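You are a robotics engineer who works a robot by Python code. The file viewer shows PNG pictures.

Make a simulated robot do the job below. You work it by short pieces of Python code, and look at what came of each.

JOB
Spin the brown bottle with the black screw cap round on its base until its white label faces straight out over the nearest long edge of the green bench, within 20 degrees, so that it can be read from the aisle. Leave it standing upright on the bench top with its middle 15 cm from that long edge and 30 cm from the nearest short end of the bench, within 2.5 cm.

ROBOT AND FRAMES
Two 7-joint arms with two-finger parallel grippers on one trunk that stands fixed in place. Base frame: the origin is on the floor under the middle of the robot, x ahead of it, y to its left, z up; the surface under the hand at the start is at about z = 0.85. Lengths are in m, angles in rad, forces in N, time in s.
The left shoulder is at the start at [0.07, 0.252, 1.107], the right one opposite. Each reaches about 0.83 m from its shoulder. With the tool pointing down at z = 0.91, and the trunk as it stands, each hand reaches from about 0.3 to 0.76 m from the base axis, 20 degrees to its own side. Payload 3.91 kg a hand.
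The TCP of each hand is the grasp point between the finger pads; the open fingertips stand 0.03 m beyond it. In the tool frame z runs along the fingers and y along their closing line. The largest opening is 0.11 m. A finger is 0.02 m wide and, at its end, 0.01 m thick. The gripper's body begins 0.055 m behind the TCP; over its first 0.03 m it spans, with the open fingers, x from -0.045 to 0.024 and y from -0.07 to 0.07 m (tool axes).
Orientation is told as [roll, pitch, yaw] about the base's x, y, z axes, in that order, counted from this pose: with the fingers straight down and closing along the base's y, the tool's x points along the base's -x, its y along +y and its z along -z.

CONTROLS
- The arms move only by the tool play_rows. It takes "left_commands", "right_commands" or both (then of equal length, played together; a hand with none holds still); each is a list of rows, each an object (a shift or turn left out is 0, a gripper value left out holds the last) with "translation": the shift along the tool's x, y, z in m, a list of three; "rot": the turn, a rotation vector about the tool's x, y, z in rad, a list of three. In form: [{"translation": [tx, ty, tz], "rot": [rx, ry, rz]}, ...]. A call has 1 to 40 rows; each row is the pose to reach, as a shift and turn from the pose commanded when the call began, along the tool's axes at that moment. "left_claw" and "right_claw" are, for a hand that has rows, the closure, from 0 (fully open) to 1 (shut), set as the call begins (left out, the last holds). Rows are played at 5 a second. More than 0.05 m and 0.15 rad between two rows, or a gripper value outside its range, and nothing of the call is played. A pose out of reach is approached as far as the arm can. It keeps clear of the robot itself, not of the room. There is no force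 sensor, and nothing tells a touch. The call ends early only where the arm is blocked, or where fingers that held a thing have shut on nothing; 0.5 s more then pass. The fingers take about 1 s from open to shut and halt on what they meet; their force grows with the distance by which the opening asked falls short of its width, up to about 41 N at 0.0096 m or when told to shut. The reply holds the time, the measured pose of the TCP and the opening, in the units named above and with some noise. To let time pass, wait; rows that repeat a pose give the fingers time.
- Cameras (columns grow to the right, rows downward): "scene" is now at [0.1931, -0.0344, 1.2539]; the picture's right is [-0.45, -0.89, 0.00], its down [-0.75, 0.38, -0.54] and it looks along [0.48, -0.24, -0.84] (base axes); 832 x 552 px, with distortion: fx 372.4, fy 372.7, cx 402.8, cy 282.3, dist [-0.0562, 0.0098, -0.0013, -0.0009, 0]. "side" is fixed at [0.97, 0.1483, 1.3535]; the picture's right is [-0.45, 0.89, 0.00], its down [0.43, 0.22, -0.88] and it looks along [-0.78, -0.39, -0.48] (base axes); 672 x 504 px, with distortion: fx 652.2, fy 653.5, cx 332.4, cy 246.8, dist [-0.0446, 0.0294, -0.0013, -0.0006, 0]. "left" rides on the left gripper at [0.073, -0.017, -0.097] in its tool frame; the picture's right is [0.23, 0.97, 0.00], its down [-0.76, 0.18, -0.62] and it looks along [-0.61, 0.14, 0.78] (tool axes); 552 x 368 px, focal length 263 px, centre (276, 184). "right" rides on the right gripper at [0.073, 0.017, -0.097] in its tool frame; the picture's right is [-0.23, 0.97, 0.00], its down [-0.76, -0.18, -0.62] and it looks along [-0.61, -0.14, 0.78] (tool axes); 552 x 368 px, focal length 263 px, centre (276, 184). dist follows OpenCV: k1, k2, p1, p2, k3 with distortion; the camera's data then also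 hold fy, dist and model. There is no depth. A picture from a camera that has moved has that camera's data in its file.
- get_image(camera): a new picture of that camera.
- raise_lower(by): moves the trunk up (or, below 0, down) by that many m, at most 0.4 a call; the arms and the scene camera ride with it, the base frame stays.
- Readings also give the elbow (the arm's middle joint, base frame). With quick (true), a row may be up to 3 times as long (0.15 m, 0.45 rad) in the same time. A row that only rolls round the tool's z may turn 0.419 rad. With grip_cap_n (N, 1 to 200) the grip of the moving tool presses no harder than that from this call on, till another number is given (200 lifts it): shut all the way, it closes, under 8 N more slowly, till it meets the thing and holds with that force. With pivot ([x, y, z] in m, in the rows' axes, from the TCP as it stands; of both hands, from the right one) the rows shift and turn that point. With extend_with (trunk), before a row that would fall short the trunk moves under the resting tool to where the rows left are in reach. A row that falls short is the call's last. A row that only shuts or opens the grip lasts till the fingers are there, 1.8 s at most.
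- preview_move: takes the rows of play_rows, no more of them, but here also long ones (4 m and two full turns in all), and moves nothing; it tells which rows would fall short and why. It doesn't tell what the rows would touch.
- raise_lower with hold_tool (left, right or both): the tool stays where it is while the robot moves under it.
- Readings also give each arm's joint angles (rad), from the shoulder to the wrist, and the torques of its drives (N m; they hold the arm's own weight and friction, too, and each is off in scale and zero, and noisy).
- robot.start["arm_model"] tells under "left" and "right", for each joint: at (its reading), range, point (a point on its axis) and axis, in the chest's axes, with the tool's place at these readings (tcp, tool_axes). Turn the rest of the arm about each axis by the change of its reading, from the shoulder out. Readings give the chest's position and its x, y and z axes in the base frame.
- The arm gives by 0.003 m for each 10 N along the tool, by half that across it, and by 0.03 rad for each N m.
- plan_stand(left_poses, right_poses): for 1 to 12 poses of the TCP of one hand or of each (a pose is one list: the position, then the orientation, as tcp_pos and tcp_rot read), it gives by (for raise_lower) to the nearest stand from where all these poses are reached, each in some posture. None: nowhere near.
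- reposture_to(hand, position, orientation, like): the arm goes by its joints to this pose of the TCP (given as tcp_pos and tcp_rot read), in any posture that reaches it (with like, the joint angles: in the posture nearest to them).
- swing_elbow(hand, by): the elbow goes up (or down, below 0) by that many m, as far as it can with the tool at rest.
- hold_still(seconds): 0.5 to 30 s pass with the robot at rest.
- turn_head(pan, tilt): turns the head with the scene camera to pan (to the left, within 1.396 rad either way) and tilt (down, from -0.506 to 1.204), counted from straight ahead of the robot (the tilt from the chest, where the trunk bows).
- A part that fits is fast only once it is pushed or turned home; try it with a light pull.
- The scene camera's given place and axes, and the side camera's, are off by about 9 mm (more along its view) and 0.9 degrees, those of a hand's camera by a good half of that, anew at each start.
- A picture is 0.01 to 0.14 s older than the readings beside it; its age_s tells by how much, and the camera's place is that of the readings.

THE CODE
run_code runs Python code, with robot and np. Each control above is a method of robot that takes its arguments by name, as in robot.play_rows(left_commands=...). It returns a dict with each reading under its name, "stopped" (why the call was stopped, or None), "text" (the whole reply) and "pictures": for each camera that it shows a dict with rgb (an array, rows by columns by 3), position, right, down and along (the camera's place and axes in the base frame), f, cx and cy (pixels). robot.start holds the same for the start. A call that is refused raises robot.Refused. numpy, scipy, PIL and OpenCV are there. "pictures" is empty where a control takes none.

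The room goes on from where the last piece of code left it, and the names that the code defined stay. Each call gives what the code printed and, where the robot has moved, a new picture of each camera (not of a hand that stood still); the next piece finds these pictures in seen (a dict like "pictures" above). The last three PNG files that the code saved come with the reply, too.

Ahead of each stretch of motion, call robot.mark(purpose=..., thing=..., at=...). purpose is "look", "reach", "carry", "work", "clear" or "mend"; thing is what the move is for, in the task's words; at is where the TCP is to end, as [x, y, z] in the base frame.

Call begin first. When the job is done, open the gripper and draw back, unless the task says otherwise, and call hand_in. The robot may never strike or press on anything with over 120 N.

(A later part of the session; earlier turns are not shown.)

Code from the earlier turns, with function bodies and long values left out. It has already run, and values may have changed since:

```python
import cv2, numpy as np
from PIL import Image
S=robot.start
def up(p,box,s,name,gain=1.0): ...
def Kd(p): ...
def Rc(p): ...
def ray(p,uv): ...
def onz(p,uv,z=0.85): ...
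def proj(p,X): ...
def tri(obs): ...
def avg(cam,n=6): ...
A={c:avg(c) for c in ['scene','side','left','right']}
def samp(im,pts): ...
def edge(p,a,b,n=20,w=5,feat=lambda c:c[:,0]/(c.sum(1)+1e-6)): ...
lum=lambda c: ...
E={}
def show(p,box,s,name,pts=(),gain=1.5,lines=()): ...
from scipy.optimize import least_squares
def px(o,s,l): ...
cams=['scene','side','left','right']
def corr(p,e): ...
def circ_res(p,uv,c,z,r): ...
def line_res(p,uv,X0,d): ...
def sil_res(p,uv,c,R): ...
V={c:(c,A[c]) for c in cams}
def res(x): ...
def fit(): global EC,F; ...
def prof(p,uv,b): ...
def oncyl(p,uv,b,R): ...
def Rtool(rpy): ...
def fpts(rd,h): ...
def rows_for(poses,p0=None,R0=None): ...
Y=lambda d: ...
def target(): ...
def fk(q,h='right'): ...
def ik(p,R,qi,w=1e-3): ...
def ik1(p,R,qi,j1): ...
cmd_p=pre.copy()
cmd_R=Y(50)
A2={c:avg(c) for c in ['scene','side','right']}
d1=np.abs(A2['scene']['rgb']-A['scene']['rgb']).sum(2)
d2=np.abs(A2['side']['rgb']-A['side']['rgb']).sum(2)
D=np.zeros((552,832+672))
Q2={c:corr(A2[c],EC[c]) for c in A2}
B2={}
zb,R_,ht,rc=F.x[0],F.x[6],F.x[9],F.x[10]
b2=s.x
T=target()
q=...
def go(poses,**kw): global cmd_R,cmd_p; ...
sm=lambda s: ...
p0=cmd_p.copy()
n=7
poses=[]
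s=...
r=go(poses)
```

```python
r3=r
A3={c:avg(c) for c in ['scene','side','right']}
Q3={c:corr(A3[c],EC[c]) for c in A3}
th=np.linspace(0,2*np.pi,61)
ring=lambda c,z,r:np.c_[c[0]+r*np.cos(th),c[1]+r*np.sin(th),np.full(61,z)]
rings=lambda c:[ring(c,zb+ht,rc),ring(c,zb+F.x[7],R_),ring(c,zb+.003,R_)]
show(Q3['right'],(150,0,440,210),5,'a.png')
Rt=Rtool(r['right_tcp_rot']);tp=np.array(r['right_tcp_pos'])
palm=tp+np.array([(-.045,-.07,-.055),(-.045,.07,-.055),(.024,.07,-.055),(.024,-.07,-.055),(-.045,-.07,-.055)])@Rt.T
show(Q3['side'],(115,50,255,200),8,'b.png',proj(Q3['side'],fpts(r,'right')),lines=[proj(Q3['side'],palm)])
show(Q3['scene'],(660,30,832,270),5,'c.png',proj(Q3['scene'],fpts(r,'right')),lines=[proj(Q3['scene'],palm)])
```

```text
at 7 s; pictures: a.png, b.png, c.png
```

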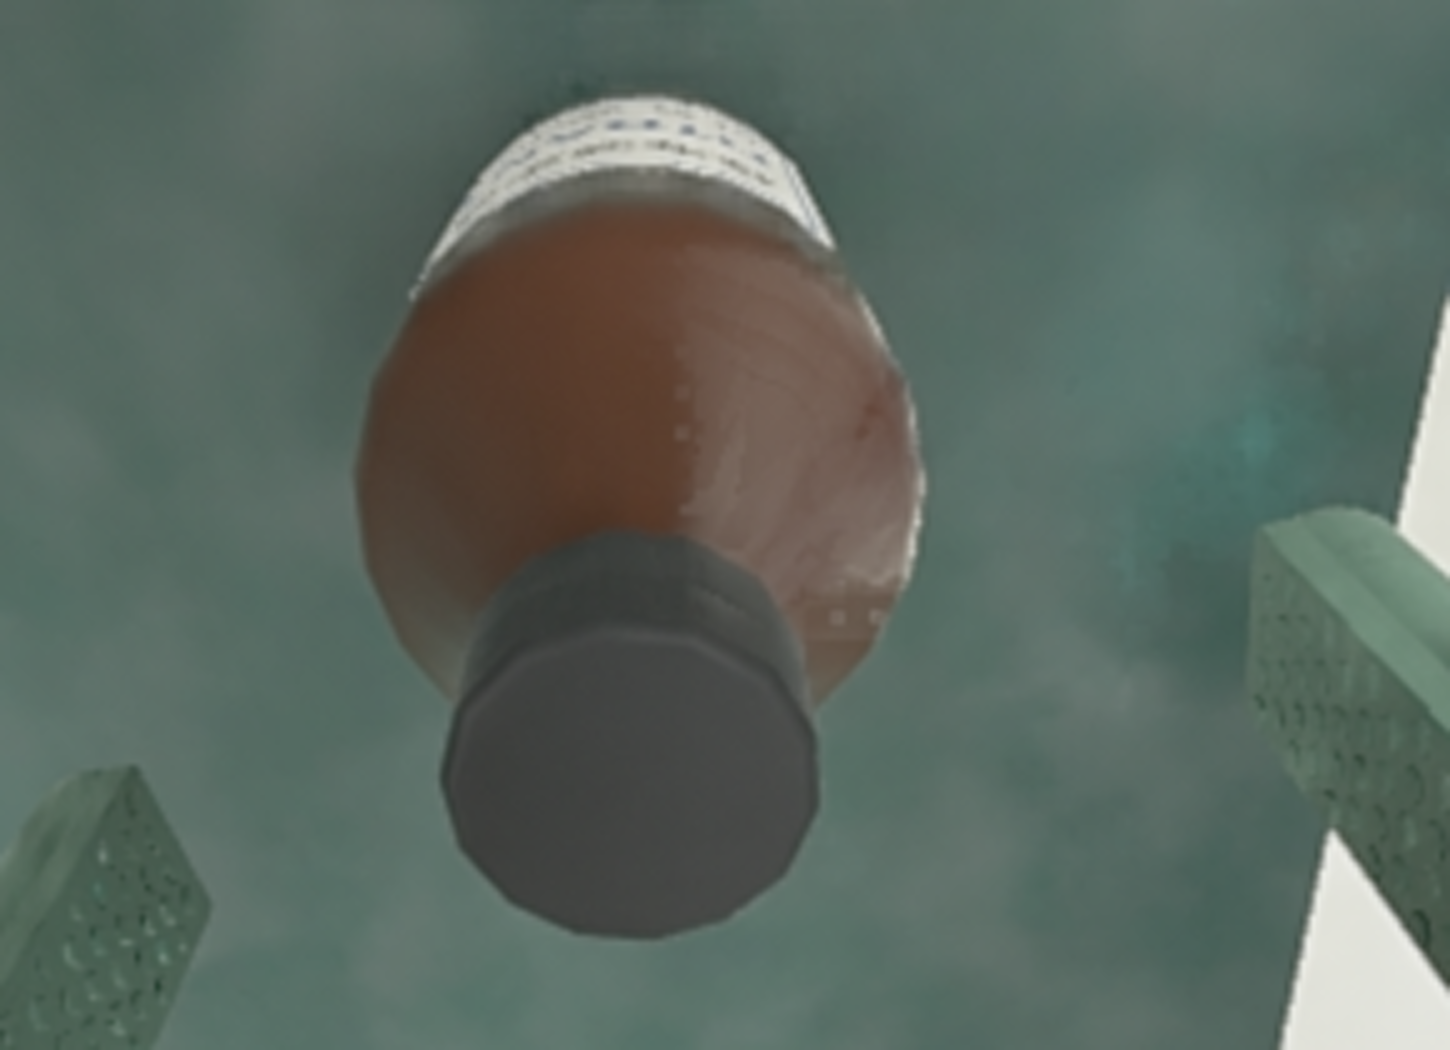

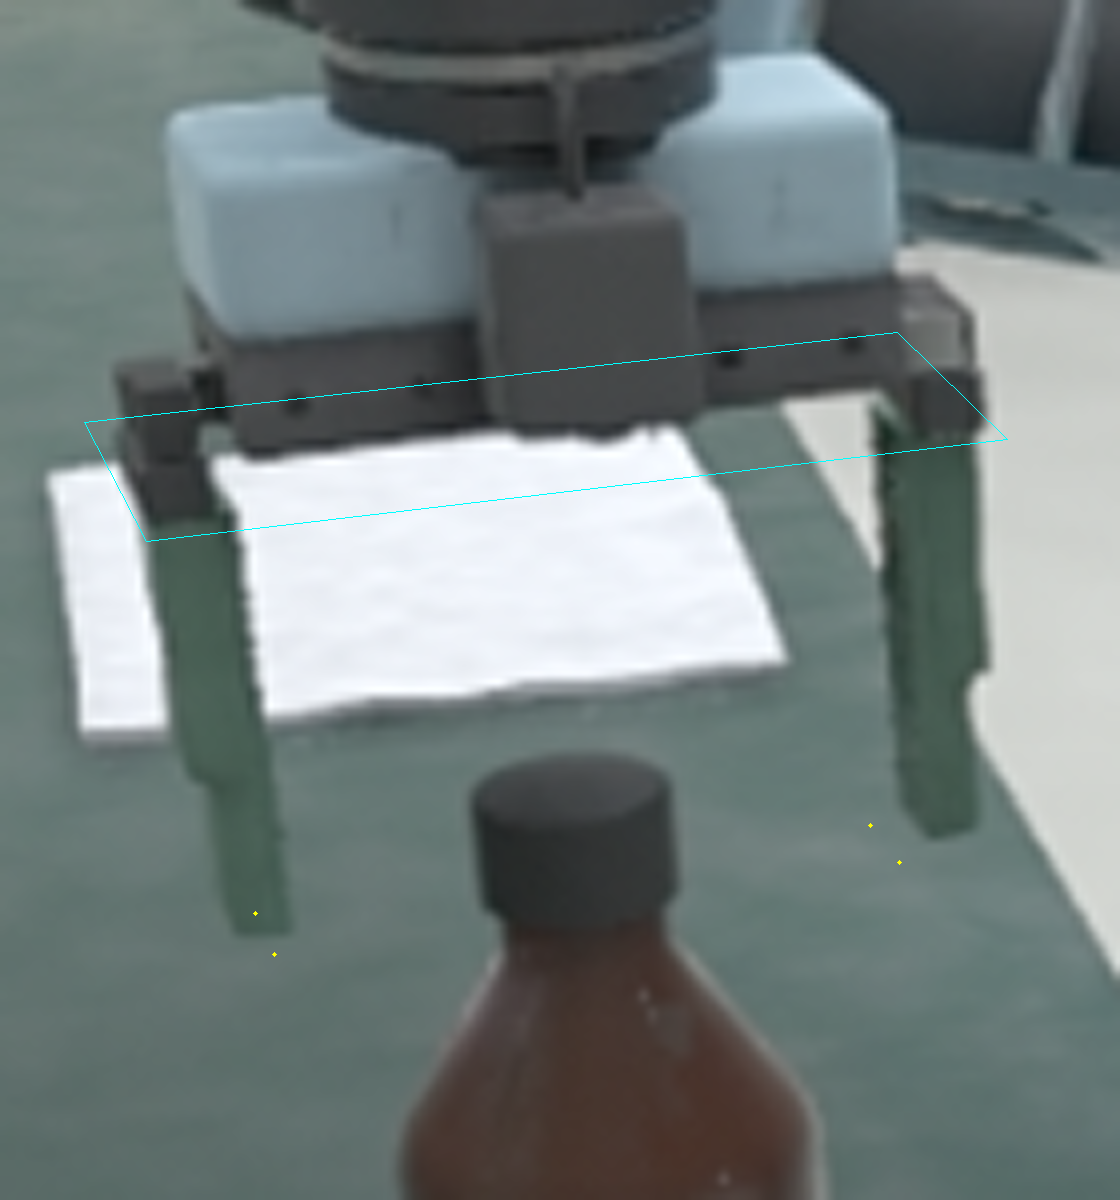

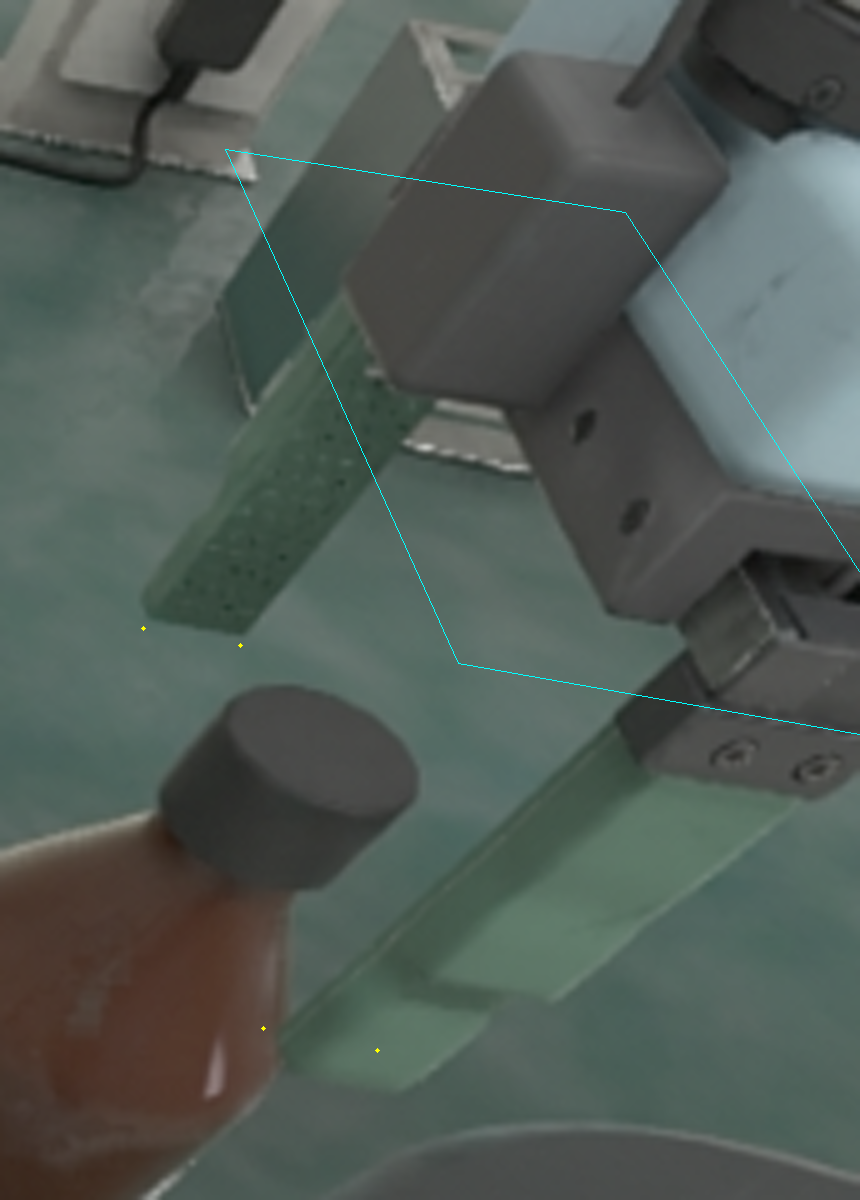

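```python
for c in A3: V[c+'3']=(c,A3[c])
E['right3','L']=np.r_[edge(A3['right'],(439,62),(431,98),5,feat=lum),edge(A3['right'],(414,175),(398,243),8,feat=lum)]
B3={('scene3',k):B2['scene',k] for k in('top','base')};B3.update({('side3',k):B2['side',k] for k in('top','base')})
B3['right3','top']=px((150,0),5,[(440,780),(460,705),(520,645),(620,620),(700,628),(775,675),(815,745),(820,800),(790,870),(730,918),(655,940),(575,933),(505,903),(455,848)])
B3['right3','sh']=px((150,0),5,[(355,480),(372,385),(365,580),(400,660),(922,490),(908,390),(905,590),(865,665)])
FO=[('right3',r3,'right',(1,-1),px((150,0),5,(135,765))),('right3',r3,'right',(-1,-1),px((150,0),5,(212,905))),
('right3',r3,'right',(1,1),px((150,0),5,(1258,528))),('right3',r3,'right',(-1,1),px((150,0),5,(1246,690))),
('scene3',r3,'right',(-1,-1),px((660,30),5,(148,620))),('scene3',r3,'right',(1,-1),px((660,30),5,(245,635))),
('side3',r3,'right',(-1,-1),px((115,50),8,(292,932))),('side3',r3,'right',(-1,1),px((115,50),8,(930,840))),('side3',r3,'right',(1,1),px((115,50),8,(900,803))),
('side',S,'left',(-1,-1),px((100,0),3,(910,614))),('side',S,'left',(1,-1),px((100,0),3,(932,592))),
('left',S,'left',(1,-1),px((150,0),4,(93,425))),('left',S,'left',(1,1),px((150,0),4,(893,588))),('left',S,'left',(-1,1),px((150,0),4,(838,692))),
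('scene',S,'left',(-1,1),px((0,0),2,(153,415))),('scene',S,'left',(1,1),px((0,0),2,(155,455)))]
def res2(x):
    e={c:x[11+6*i:17+6*i] for i,c in enumerate(cams)};Qq={k:corr(p,e[c]) for k,(c,p) in V.items()}
    zb,R,hs,ht,rc=x[[0,6,7,9,10]];c2=x[35:37];w,g,tz=x[37:40]
    r=[res(x[:35]),[(w-.01)/.001,(g-.056)/.002,(tz-.03)/.001]]
    for (c,k),uv in B3.items():
        z,rr={'top':(ht,rc),'base':(.003,R),'sh':(hs,R)}[k]
        r.append(circ_res(Qq[c],uv,c2,zb+z,rr)/(2 if k!='top' else 1.2))
    for v,rd,h,(sx,sy),uv in FO:
        X=np.array(rd[h+'_tcp_pos'])+Rtool(rd[h+'_tcp_rot'])@[sx*w,sy*g,tz]
        r.append((proj(Qq[v],X)[0]-uv)/1.5)
    return np.concatenate(r)
def fit2(fun,xi):
    global F,EC
    F=least_squares(fun,xi,x_scale=.01)
    sd=np.sqrt(np.diag(np.linalg.inv(F.jac.T@F.jac)))
    for n,a,s in zip('zb ang dL dS bx by R hs hc ht rc'.split(),F.x,sd): print(n,round(a,4),'+-',round(s,4))
    EC={c:F.x[11+6*i:17+6*i] for i,c in enumerate(cams)};print(EC,F.cost,F.x[35:],sd[35:])
fit2(res2,np.r_[F.x[:35],b2,.01,.056,.03])
print(np.round(F.fun[-32:],1))
zb,R_,ht,rc=F.x[[0,6,9,10]];b2=F.x[35:37];T=target();print('T',T,'cap top',zb+ht)
Q3={c:corr(A3[c],EC[c]) for c in A3}
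def unroll(p,c,z0,a0,a1,name,R=None):
    R=R or R_+.0003
    az=np.radians(np.arange(a0,a1,.125));z=np.arange(.12,0,-.0002)+z0
    AZ,Z=np.meshgrid(az,z);X=np.c_[c[0]+R*np.cos(AZ.ravel()),c[1]+R*np.sin(AZ.ravel()),Z.ravel()]
    im=samp(p['rgb'],proj(p,X)).reshape(*AZ.shape,3);im=np.clip(255*(im/255)**(1/1.3),0,255).astype(np.uint8).copy()
    for a in range(int(np.ceil(a0/10)*10),a1,10):
        cv2.line(im,(int((a-a0)*8),0),(int((a-a0)*8),25),(255,255,0),1);cv2.putText(im,str(a),(int((a-a0)*8)+2,40),0,.5,(255,255,0))
    Image.fromarray(im).save(name)
unroll(Q3['right'],b2,zb,150,290,'a.png')
print(oncyl(Q3['right'],px((150,0),5,[(833,245),(790,165),(413,293),(478,180)]),b2,R_+.0005))
```

```text
zb 0.8494 +- 0.0013
ang 0.788 +- 0.0022
dL 0.3505 +- 0.0007
dS 0.6877 +- 0.0031
bx 0.3578 +- 0.0004
by -0.3735 +- 0.0004
R 0.0372 +- 0.0003
hs 0.1135 +- 0.0019
hc 0.1601 +- 0.0009
ht 0.179 +- 0.0009
rc 0.0174 +- 0.0002
{'scene': array([ 0.0051, -0.0112,  0.0085, -0.0064,  0.0093, -0.0012]), 'side': array([-0.0032,  0.0059,  0.0021,  0.0006, -0.002 , -0.0051]), 'left': array([ 0.0011,  0.0018, -0.0051, -0.0026,  0.0011,  0.0038]), 'right': array([-0.0038, -0.0019,  0.011 , -0.0032, -0.009 , -0.0029])} 26.89120906919101 [ 0.294  -0.4256  0.0092  0.0557  0.0297] [0.0004 0.0004 0.0003 0.0005 0.0009]
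[-0.2 -0.5 -0.4 -0.9 -0.  -0.7  0.2  1.   0.7  0.  -0.2  0.1  0.  -0.
 -0.5 -0.  -0.3  0.2 -0.   0.4 -0.3  0.5 -0.1 -0.5 -0.1  0.6  0.2  0.1
  0.3 -0.3 -0.1 -0.5]
T [ 0.6283 -0.0782] cap top 1.028376501833778
[[172.521    0.9345   1.    ]
 [175.1481   0.88     1.    ]
 [263.0549   0.957    1.    ]
 [260.8389   0.8878   1.    ]]
at 7 s; pictures: a.png
```

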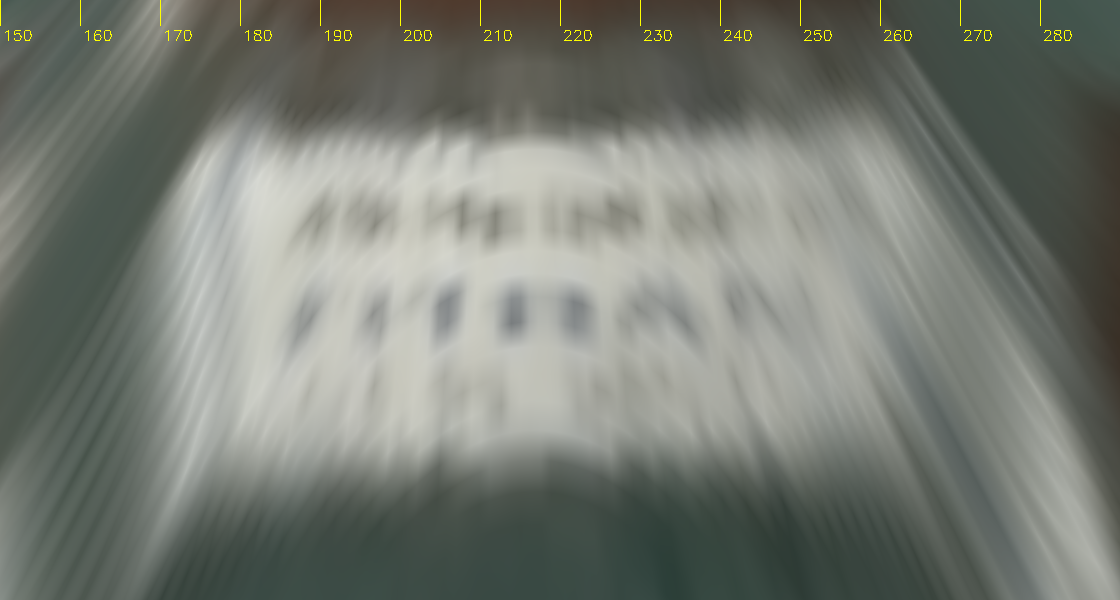

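```python
p0=cmd_p.copy();n=6;zg=.978
poses=[([*(p0[:2]+(b2-p0[:2])*sm(min(1,2*i/n))),p0[2]+(zg-p0[2])*sm(i/n)],Y(50)) for i in range(1,n+1)]
robot.mark(purpose='reach',thing='the brown bottle with the black screw cap',at=[float(b2[0]),float(b2[1]),zg])
r=go(poses,right_claw=.12)
if r['stopped'] is None and np.linalg.norm(np.array(r['right_tcp_pos'])-cmd_p)<.004:
    r=go([(cmd_p,cmd_R)],right_claw=1.0,grip_cap_n=32)
```

```text
stopped: None
time_s: 8.3
right_tcp_pos: [0.2945, -0.4245, 0.9782]
right_tcp_rot: [0.003, 0.002, 0.874]
right_finger_gap: 0.0971
right_joint angles: [2.33, 1.754, -1.559, 2.395, 1.731, -1.78, -0.218]
right_joint torques: [3.25, -3.59, 7.52, -1.25, -0.1, -0.07, 0.02]
right_elbow: [0.0404, -0.5856, 1.098]
right joints allow a turn about the tool's z of: [3.142, -2.793]
chest position: [0.0517, 0.0005, 1.1174]
stopped: None
time_s: 9.5
right_tcp_pos: [0.2945, -0.4245, 0.9784]
right_tcp_rot: [0.001, 0.002, 0.874]
right_finger_gap: 0.0739
right_joint angles: [2.33, 1.754, -1.559, 2.395, 1.731, -1.78, -0.218]
right_joint torques: [3.25, -4.1, 7.29, -1.48, -0.14, -0.09, 0.03]
right_elbow: [0.0404, -0.5856, 1.098]
right joints allow a turn about the tool's z of: [3.142, -2.793]
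chest position: [0.0517, 0.0005, 1.1174]
at 10 s; pictures: scene, right, side
```

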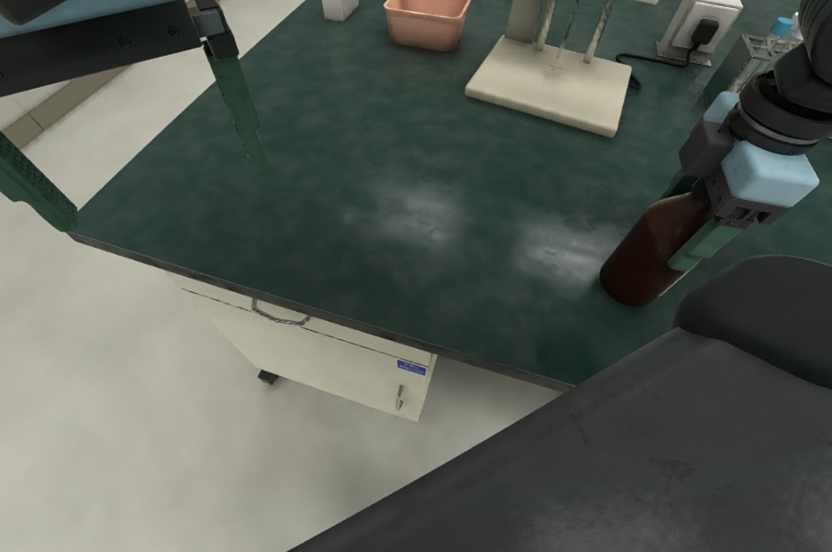

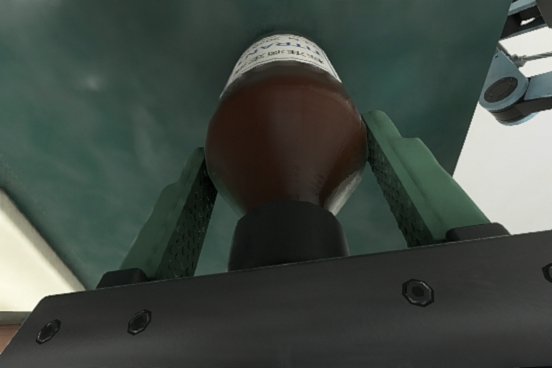

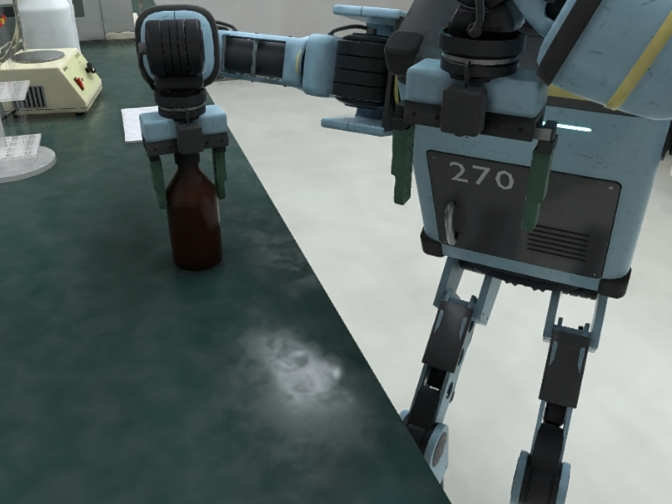

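```python
G=avg('right',3)
n=8
robot.mark(purpose='work',thing='the brown bottle with the black screw cap',at=cmd_p.tolist())
r=go([(cmd_p.copy(),Y(50-83*sm(i/n))) for i in range(1,n+1)])
A4={c:avg(c,4) for c in ['scene','side','right']}
Q4={c:corr(A4[c],EC[c]) for c in A4}
unroll(Q4['scene'],b2,zb,60,200,'a.png')
show(Q4['scene'],(580,140,790,320),5,'b.png',lines=[proj(Q4['scene'],rings(b2)[2])])
```

```text
stopped: None
time_s: 11.5
right_tcp_pos: [0.2941, -0.4247, 0.9784]
right_tcp_rot: [0.0, -0.003, -0.579]
right_finger_gap: 0.0739
right_joint angles: [2.26, 1.758, -1.475, 2.396, 1.744, -1.773, 1.234]
right_joint torques: [2.87, -2.74, 7.19, -1.73, -0.03, 0.29, -0.02]
right_elbow: [0.0377, -0.5842, 1.0991]
right joints allow a turn about the tool's z of: [1.745, -4.189]
chest position: [0.0534, 0.0002, 1.1138]
at 11 s; pictures: scene, right, side, a.png, b.png
```

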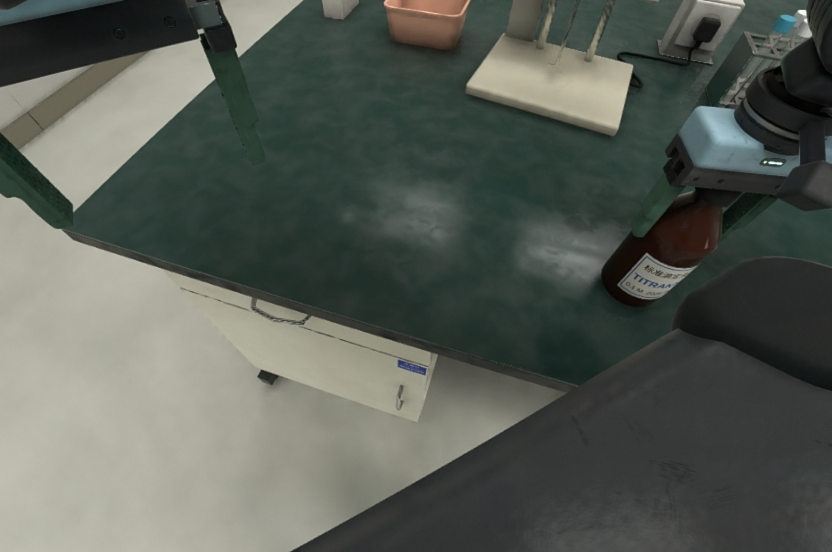

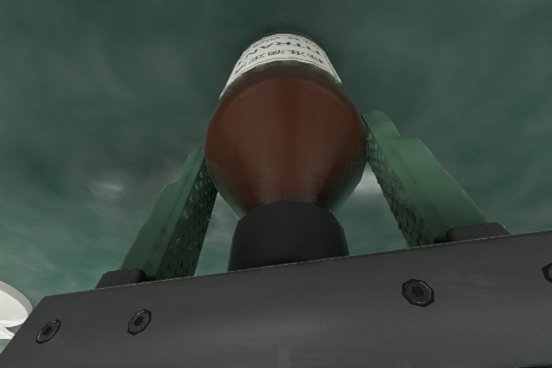

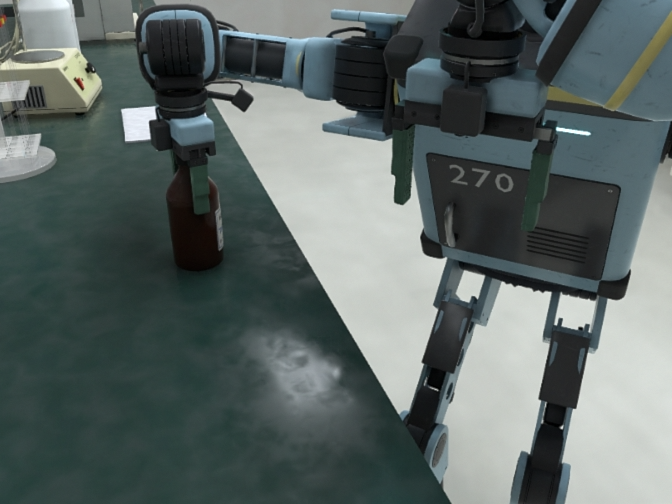

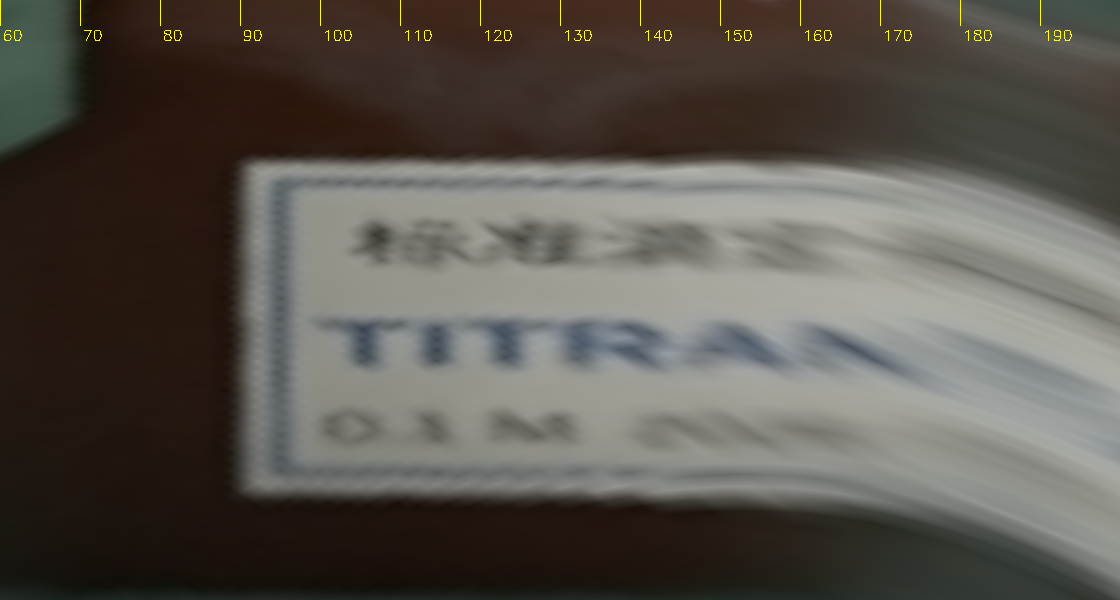

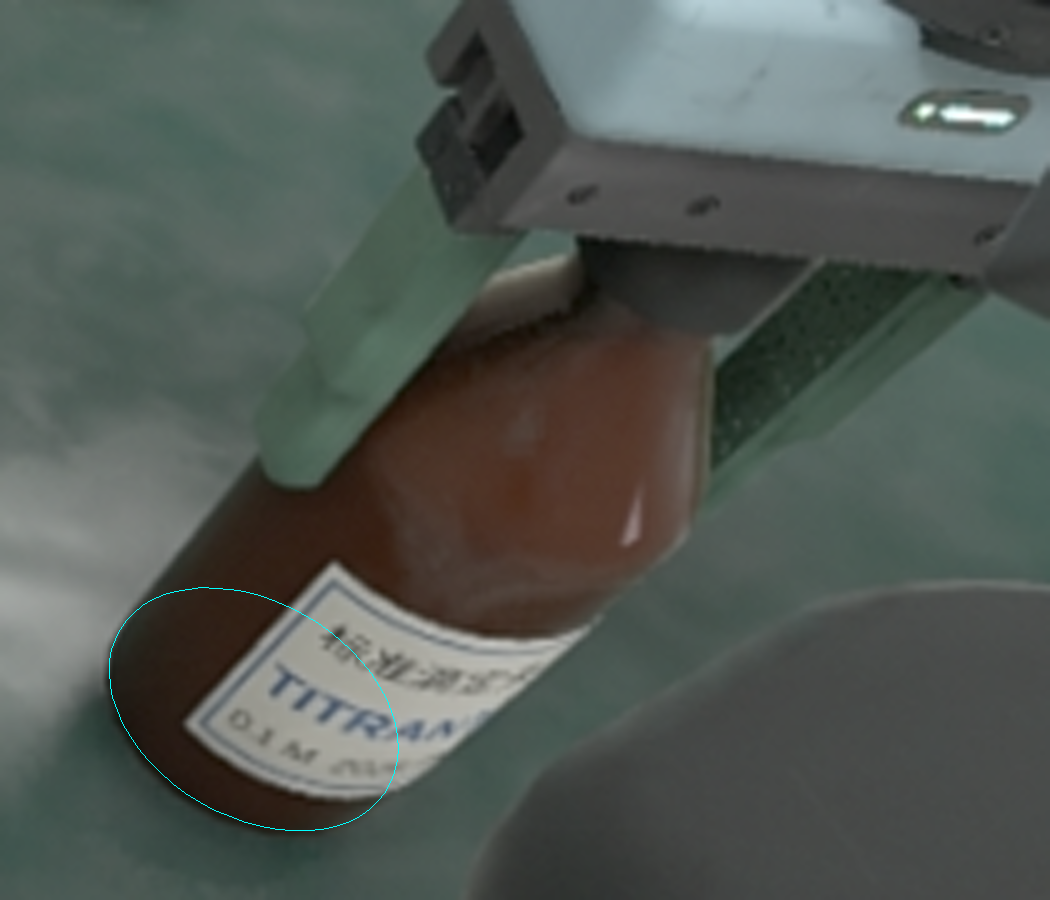

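```python
p0=cmd_p.copy();n=24;poses=[]
for i in range(1,n+1):
    s=np.clip((i-1)/(n-4),0,1);w=sm(s)
    lift=.025*sm(min(1,i/4))*sm(min(1,(n-i)/7))
    poses.append(([*(p0[:2]+(T-p0[:2])*w),p0[2]+lift],Y(-33-5*w)))
print(np.linalg.norm(np.diff([p for p,_ in poses],axis=0),axis=1).max())
pv=robot.preview_move(right_commands=rows_for(poses))['text'];print(pv)
if 'every row is in reach' in pv:
    robot.mark(purpose='carry',thing='the brown bottle with the black screw cap',at=[float(v) for v in poses[-1][0]])
    r=go(poses)
```

```text
0.036038089707433454
every row is in reach
stopped: None
time_s: 16.6
right_tcp_pos: [0.6296, -0.0786, 0.9787]
right_tcp_rot: [-0.001, -0.004, -0.666]
right_finger_gap: 0.0739
right_joint angles: [2.187, 0.19, -1.539, 1.025, 1.625, -1.665, 1.504]
right_joint torques: [22.77, -0.69, 9.64, -1.22, -0.07, -0.15, 0.02]
right_elbow: [0.4021, -0.2862, 1.135]
right joints allow a turn about the tool's z of: [1.396, -4.363]
chest position: [0.0539, 0.0002, 1.1133]
at 17 s; pictures: scene, right, side
```

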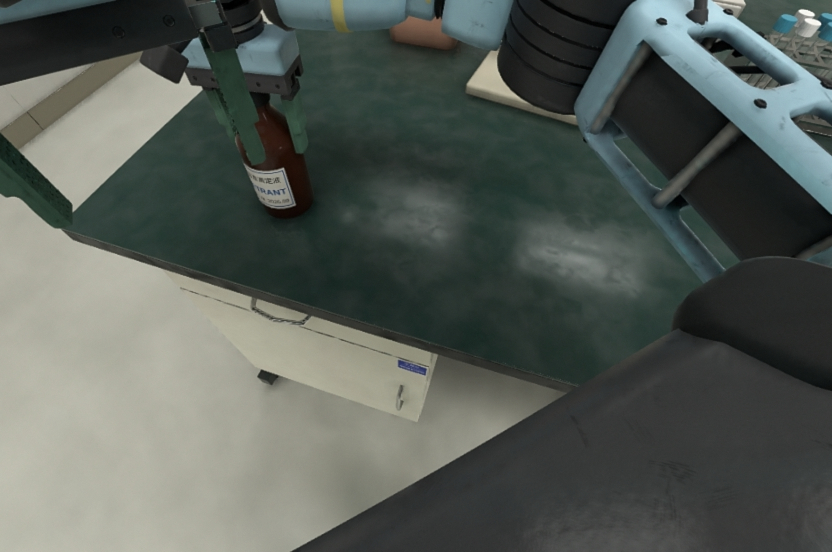

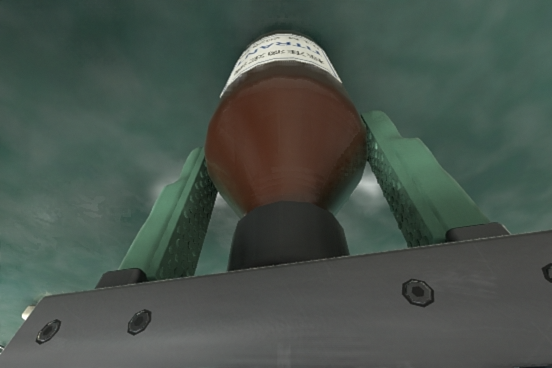

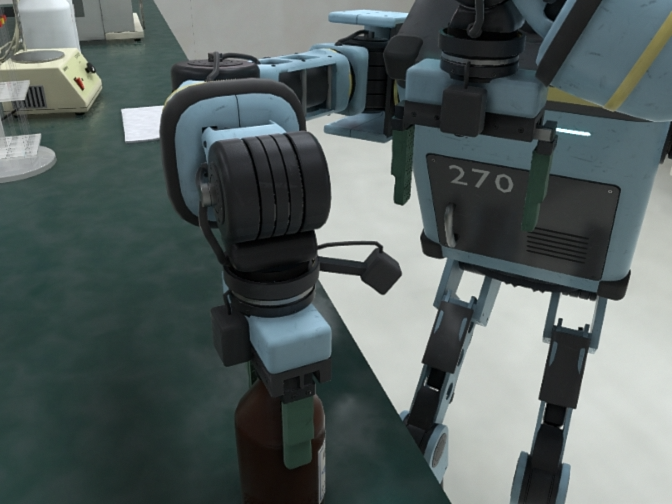

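```python
A5={c:avg(c,5) for c in ['scene','side']}
Q5={c:corr(A5[c],EC[c]) for c in A5}
c5=np.array(r['right_tcp_pos'][:2])
def dists(p,c):
    eL=np.r_[edge(p,(85,235),(250,288),8),edge(p,(260,291),(565,382),14)]
    eS=edge(p,(83,205),(190,103),10,feat=lum)
    for nme,e in(('long',eL),('short',eS)):
        X=onz(p,e,zb)[:,:2];m=X.mean(0);u,s,vt=np.linalg.svd(X-m)
        print(nme,'dist',abs((c-m)@vt[1]),'ang',np.degrees(np.arctan2(vt[0,1],vt[0,0]))%180,'rms',s[1]/np.sqrt(len(X)))
dists(Q5['scene'],c5)
unroll(Q5['scene'],c5,zb,80,220,'a.png')
show(Q5['scene'],(210,90,350,230),7,'b.png',lines=[proj(Q5['scene'],rings(c5)[2])])
```

```text
long dist 0.1510184130660448 ang 44.98157573979748 rms 0.0002937942387117262
short dist 0.30009130548785085 ang 134.96800190626894 rms 8.963892468696313e-05
at 17 s; pictures: a.png, b.png
```

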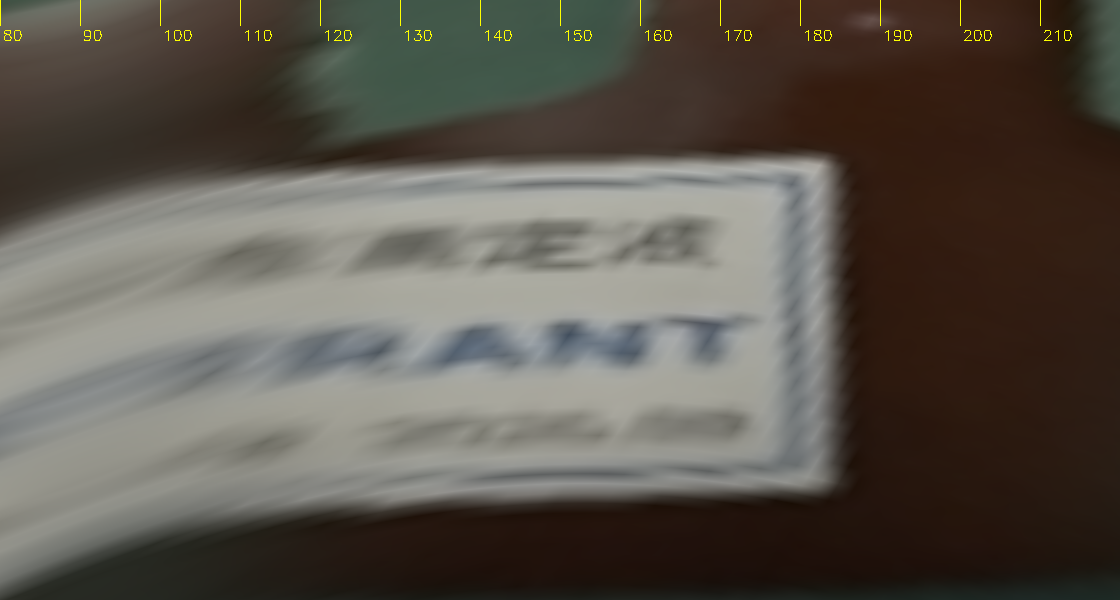

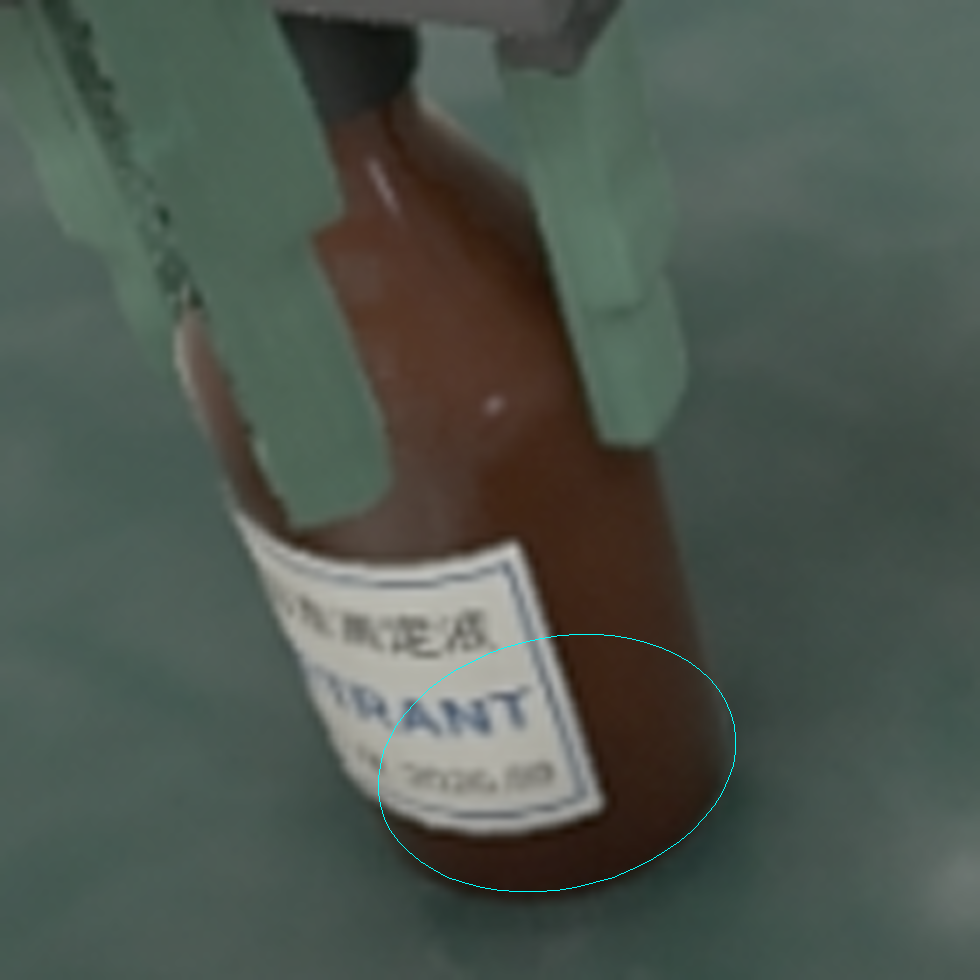

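```python
p0=cmd_p.copy()
off=[(0,.008),(0,.03),(0,.06),(0,.09),(.006,.113),(.028,.126),(.06,.131),(.09,.132),(.11,.132),(.118,.132)]
d=np.array([-.55,-.835])
poses=[([*(p0[:2]+d*a),p0[2]+h],cmd_R) for a,h in off]
pv=robot.preview_move(right_commands=rows_for(poses))['text'];print(pv)
if 'every row is in reach' in pv:
    robot.mark(purpose='clear',thing='the brown bottle with the black screw cap',at=[float(v) for v in poses[-1][0]])
    r=go([(cmd_p,cmd_R)],right_claw=0.0)
    if r['right_finger_gap']>.1: r=go(poses)
```

```text
every row is in reach
stopped: None
time_s: 17.4
right_tcp_pos: [0.6298, -0.0787, 0.9789]
right_tcp_rot: [-0.001, -0.004, -0.666]
right_finger_gap: 0.11
right_joint angles: [2.187, 0.188, -1.538, 1.019, 1.625, -1.667, 1.503]
right_joint torques: [19.62, -0.9, 7.48, -0.83, -0.1, -0.05, 0.06]
right_elbow: [0.3996, -0.2867, 1.1357]
right joints allow a turn about the tool's z of: [1.396, -4.363]
chest position: [0.0535, 0.0002, 1.1134]
stopped: None
time_s: 19.9
right_tcp_pos: [0.5629, -0.1753, 1.11]
right_tcp_rot: [-0.001, -0.004, -0.666]
right_finger_gap: 0.11
right_joint angles: [2.482, 0.508, -1.597, 1.36, 1.876, -1.805, 1.55]
right_joint torques: [17.88, -1.73, 8.71, -2.34, 0.0, -0.14, 0.08]
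right_elbow: [0.3474, -0.3876, 1.2182]
right joints allow a turn about the tool's z of: [1.571, -4.538]
chest position: [0.0536, 0.0002, 1.1134]
at 20 s; pictures: scene, right, side
```

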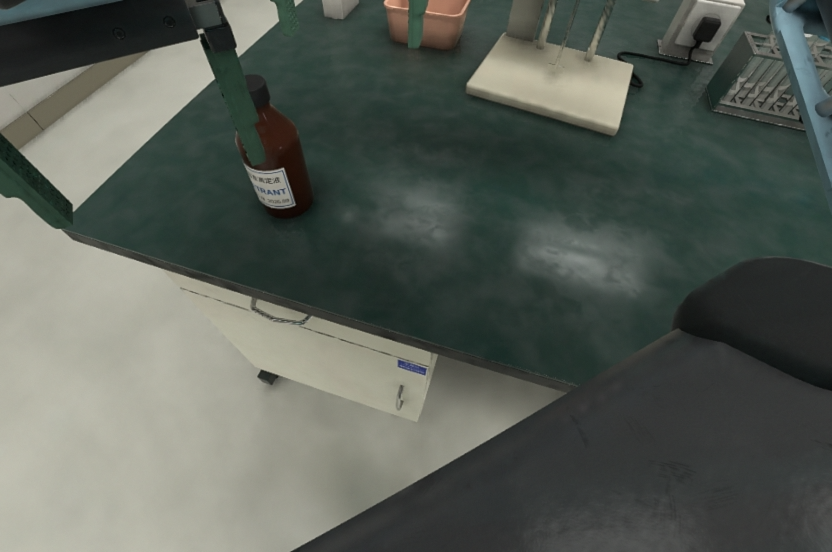

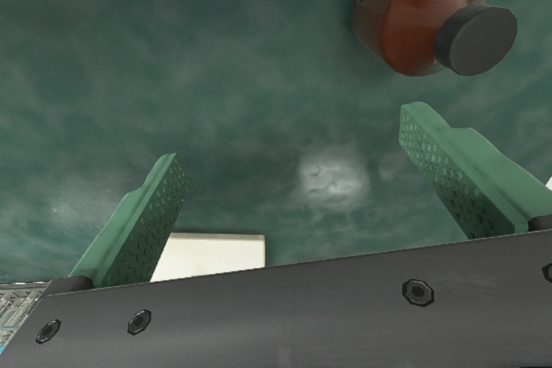

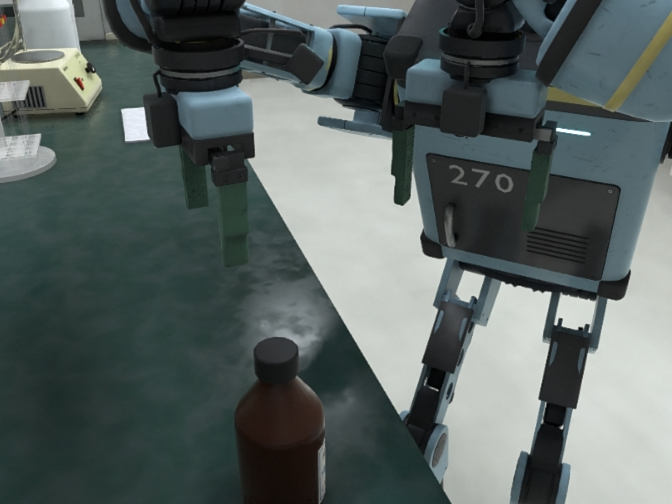

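```python
Q6={c:corr(avg(c,3),EC[c]) for c in ['scene','side','right']}
X,e=tri([(Q6['side'],(276,350)),(Q6['right'],(483,41)),(Q6['scene'],(252,82))]);print(X,e)
dists(Q6['scene'],X[:2])
print(oncyl(Q6['scene'],px((210,90),7,[(520,543),(603,803)]),X[:2],R_),oncyl(Q6['side'],[(318,450),(319,495)],X[:2],R_))
```

```text
[ 0.6262 -0.078   1.0292] [np.float64(0.0006442740973152553), np.float64(0.0018544222270560225), np.float64(0.0022567790372923506)]
long dist 0.148216576827848 ang 44.98065258455233 rms 0.0002144305672640357
short dist 0.3019570364668958 ang 134.95064614864958 rms 0.00011436955299873615
[[185.1165   0.9395   1.    ]
 [184.7037   0.8753   1.    ]] [[89.8145  0.9372  1.    ]
 [91.3808  0.8812  1.    ]]
at 20 s; pictures: none, as the robot has not moved
```

Request:
hand_in()

```text
Handed in.
```

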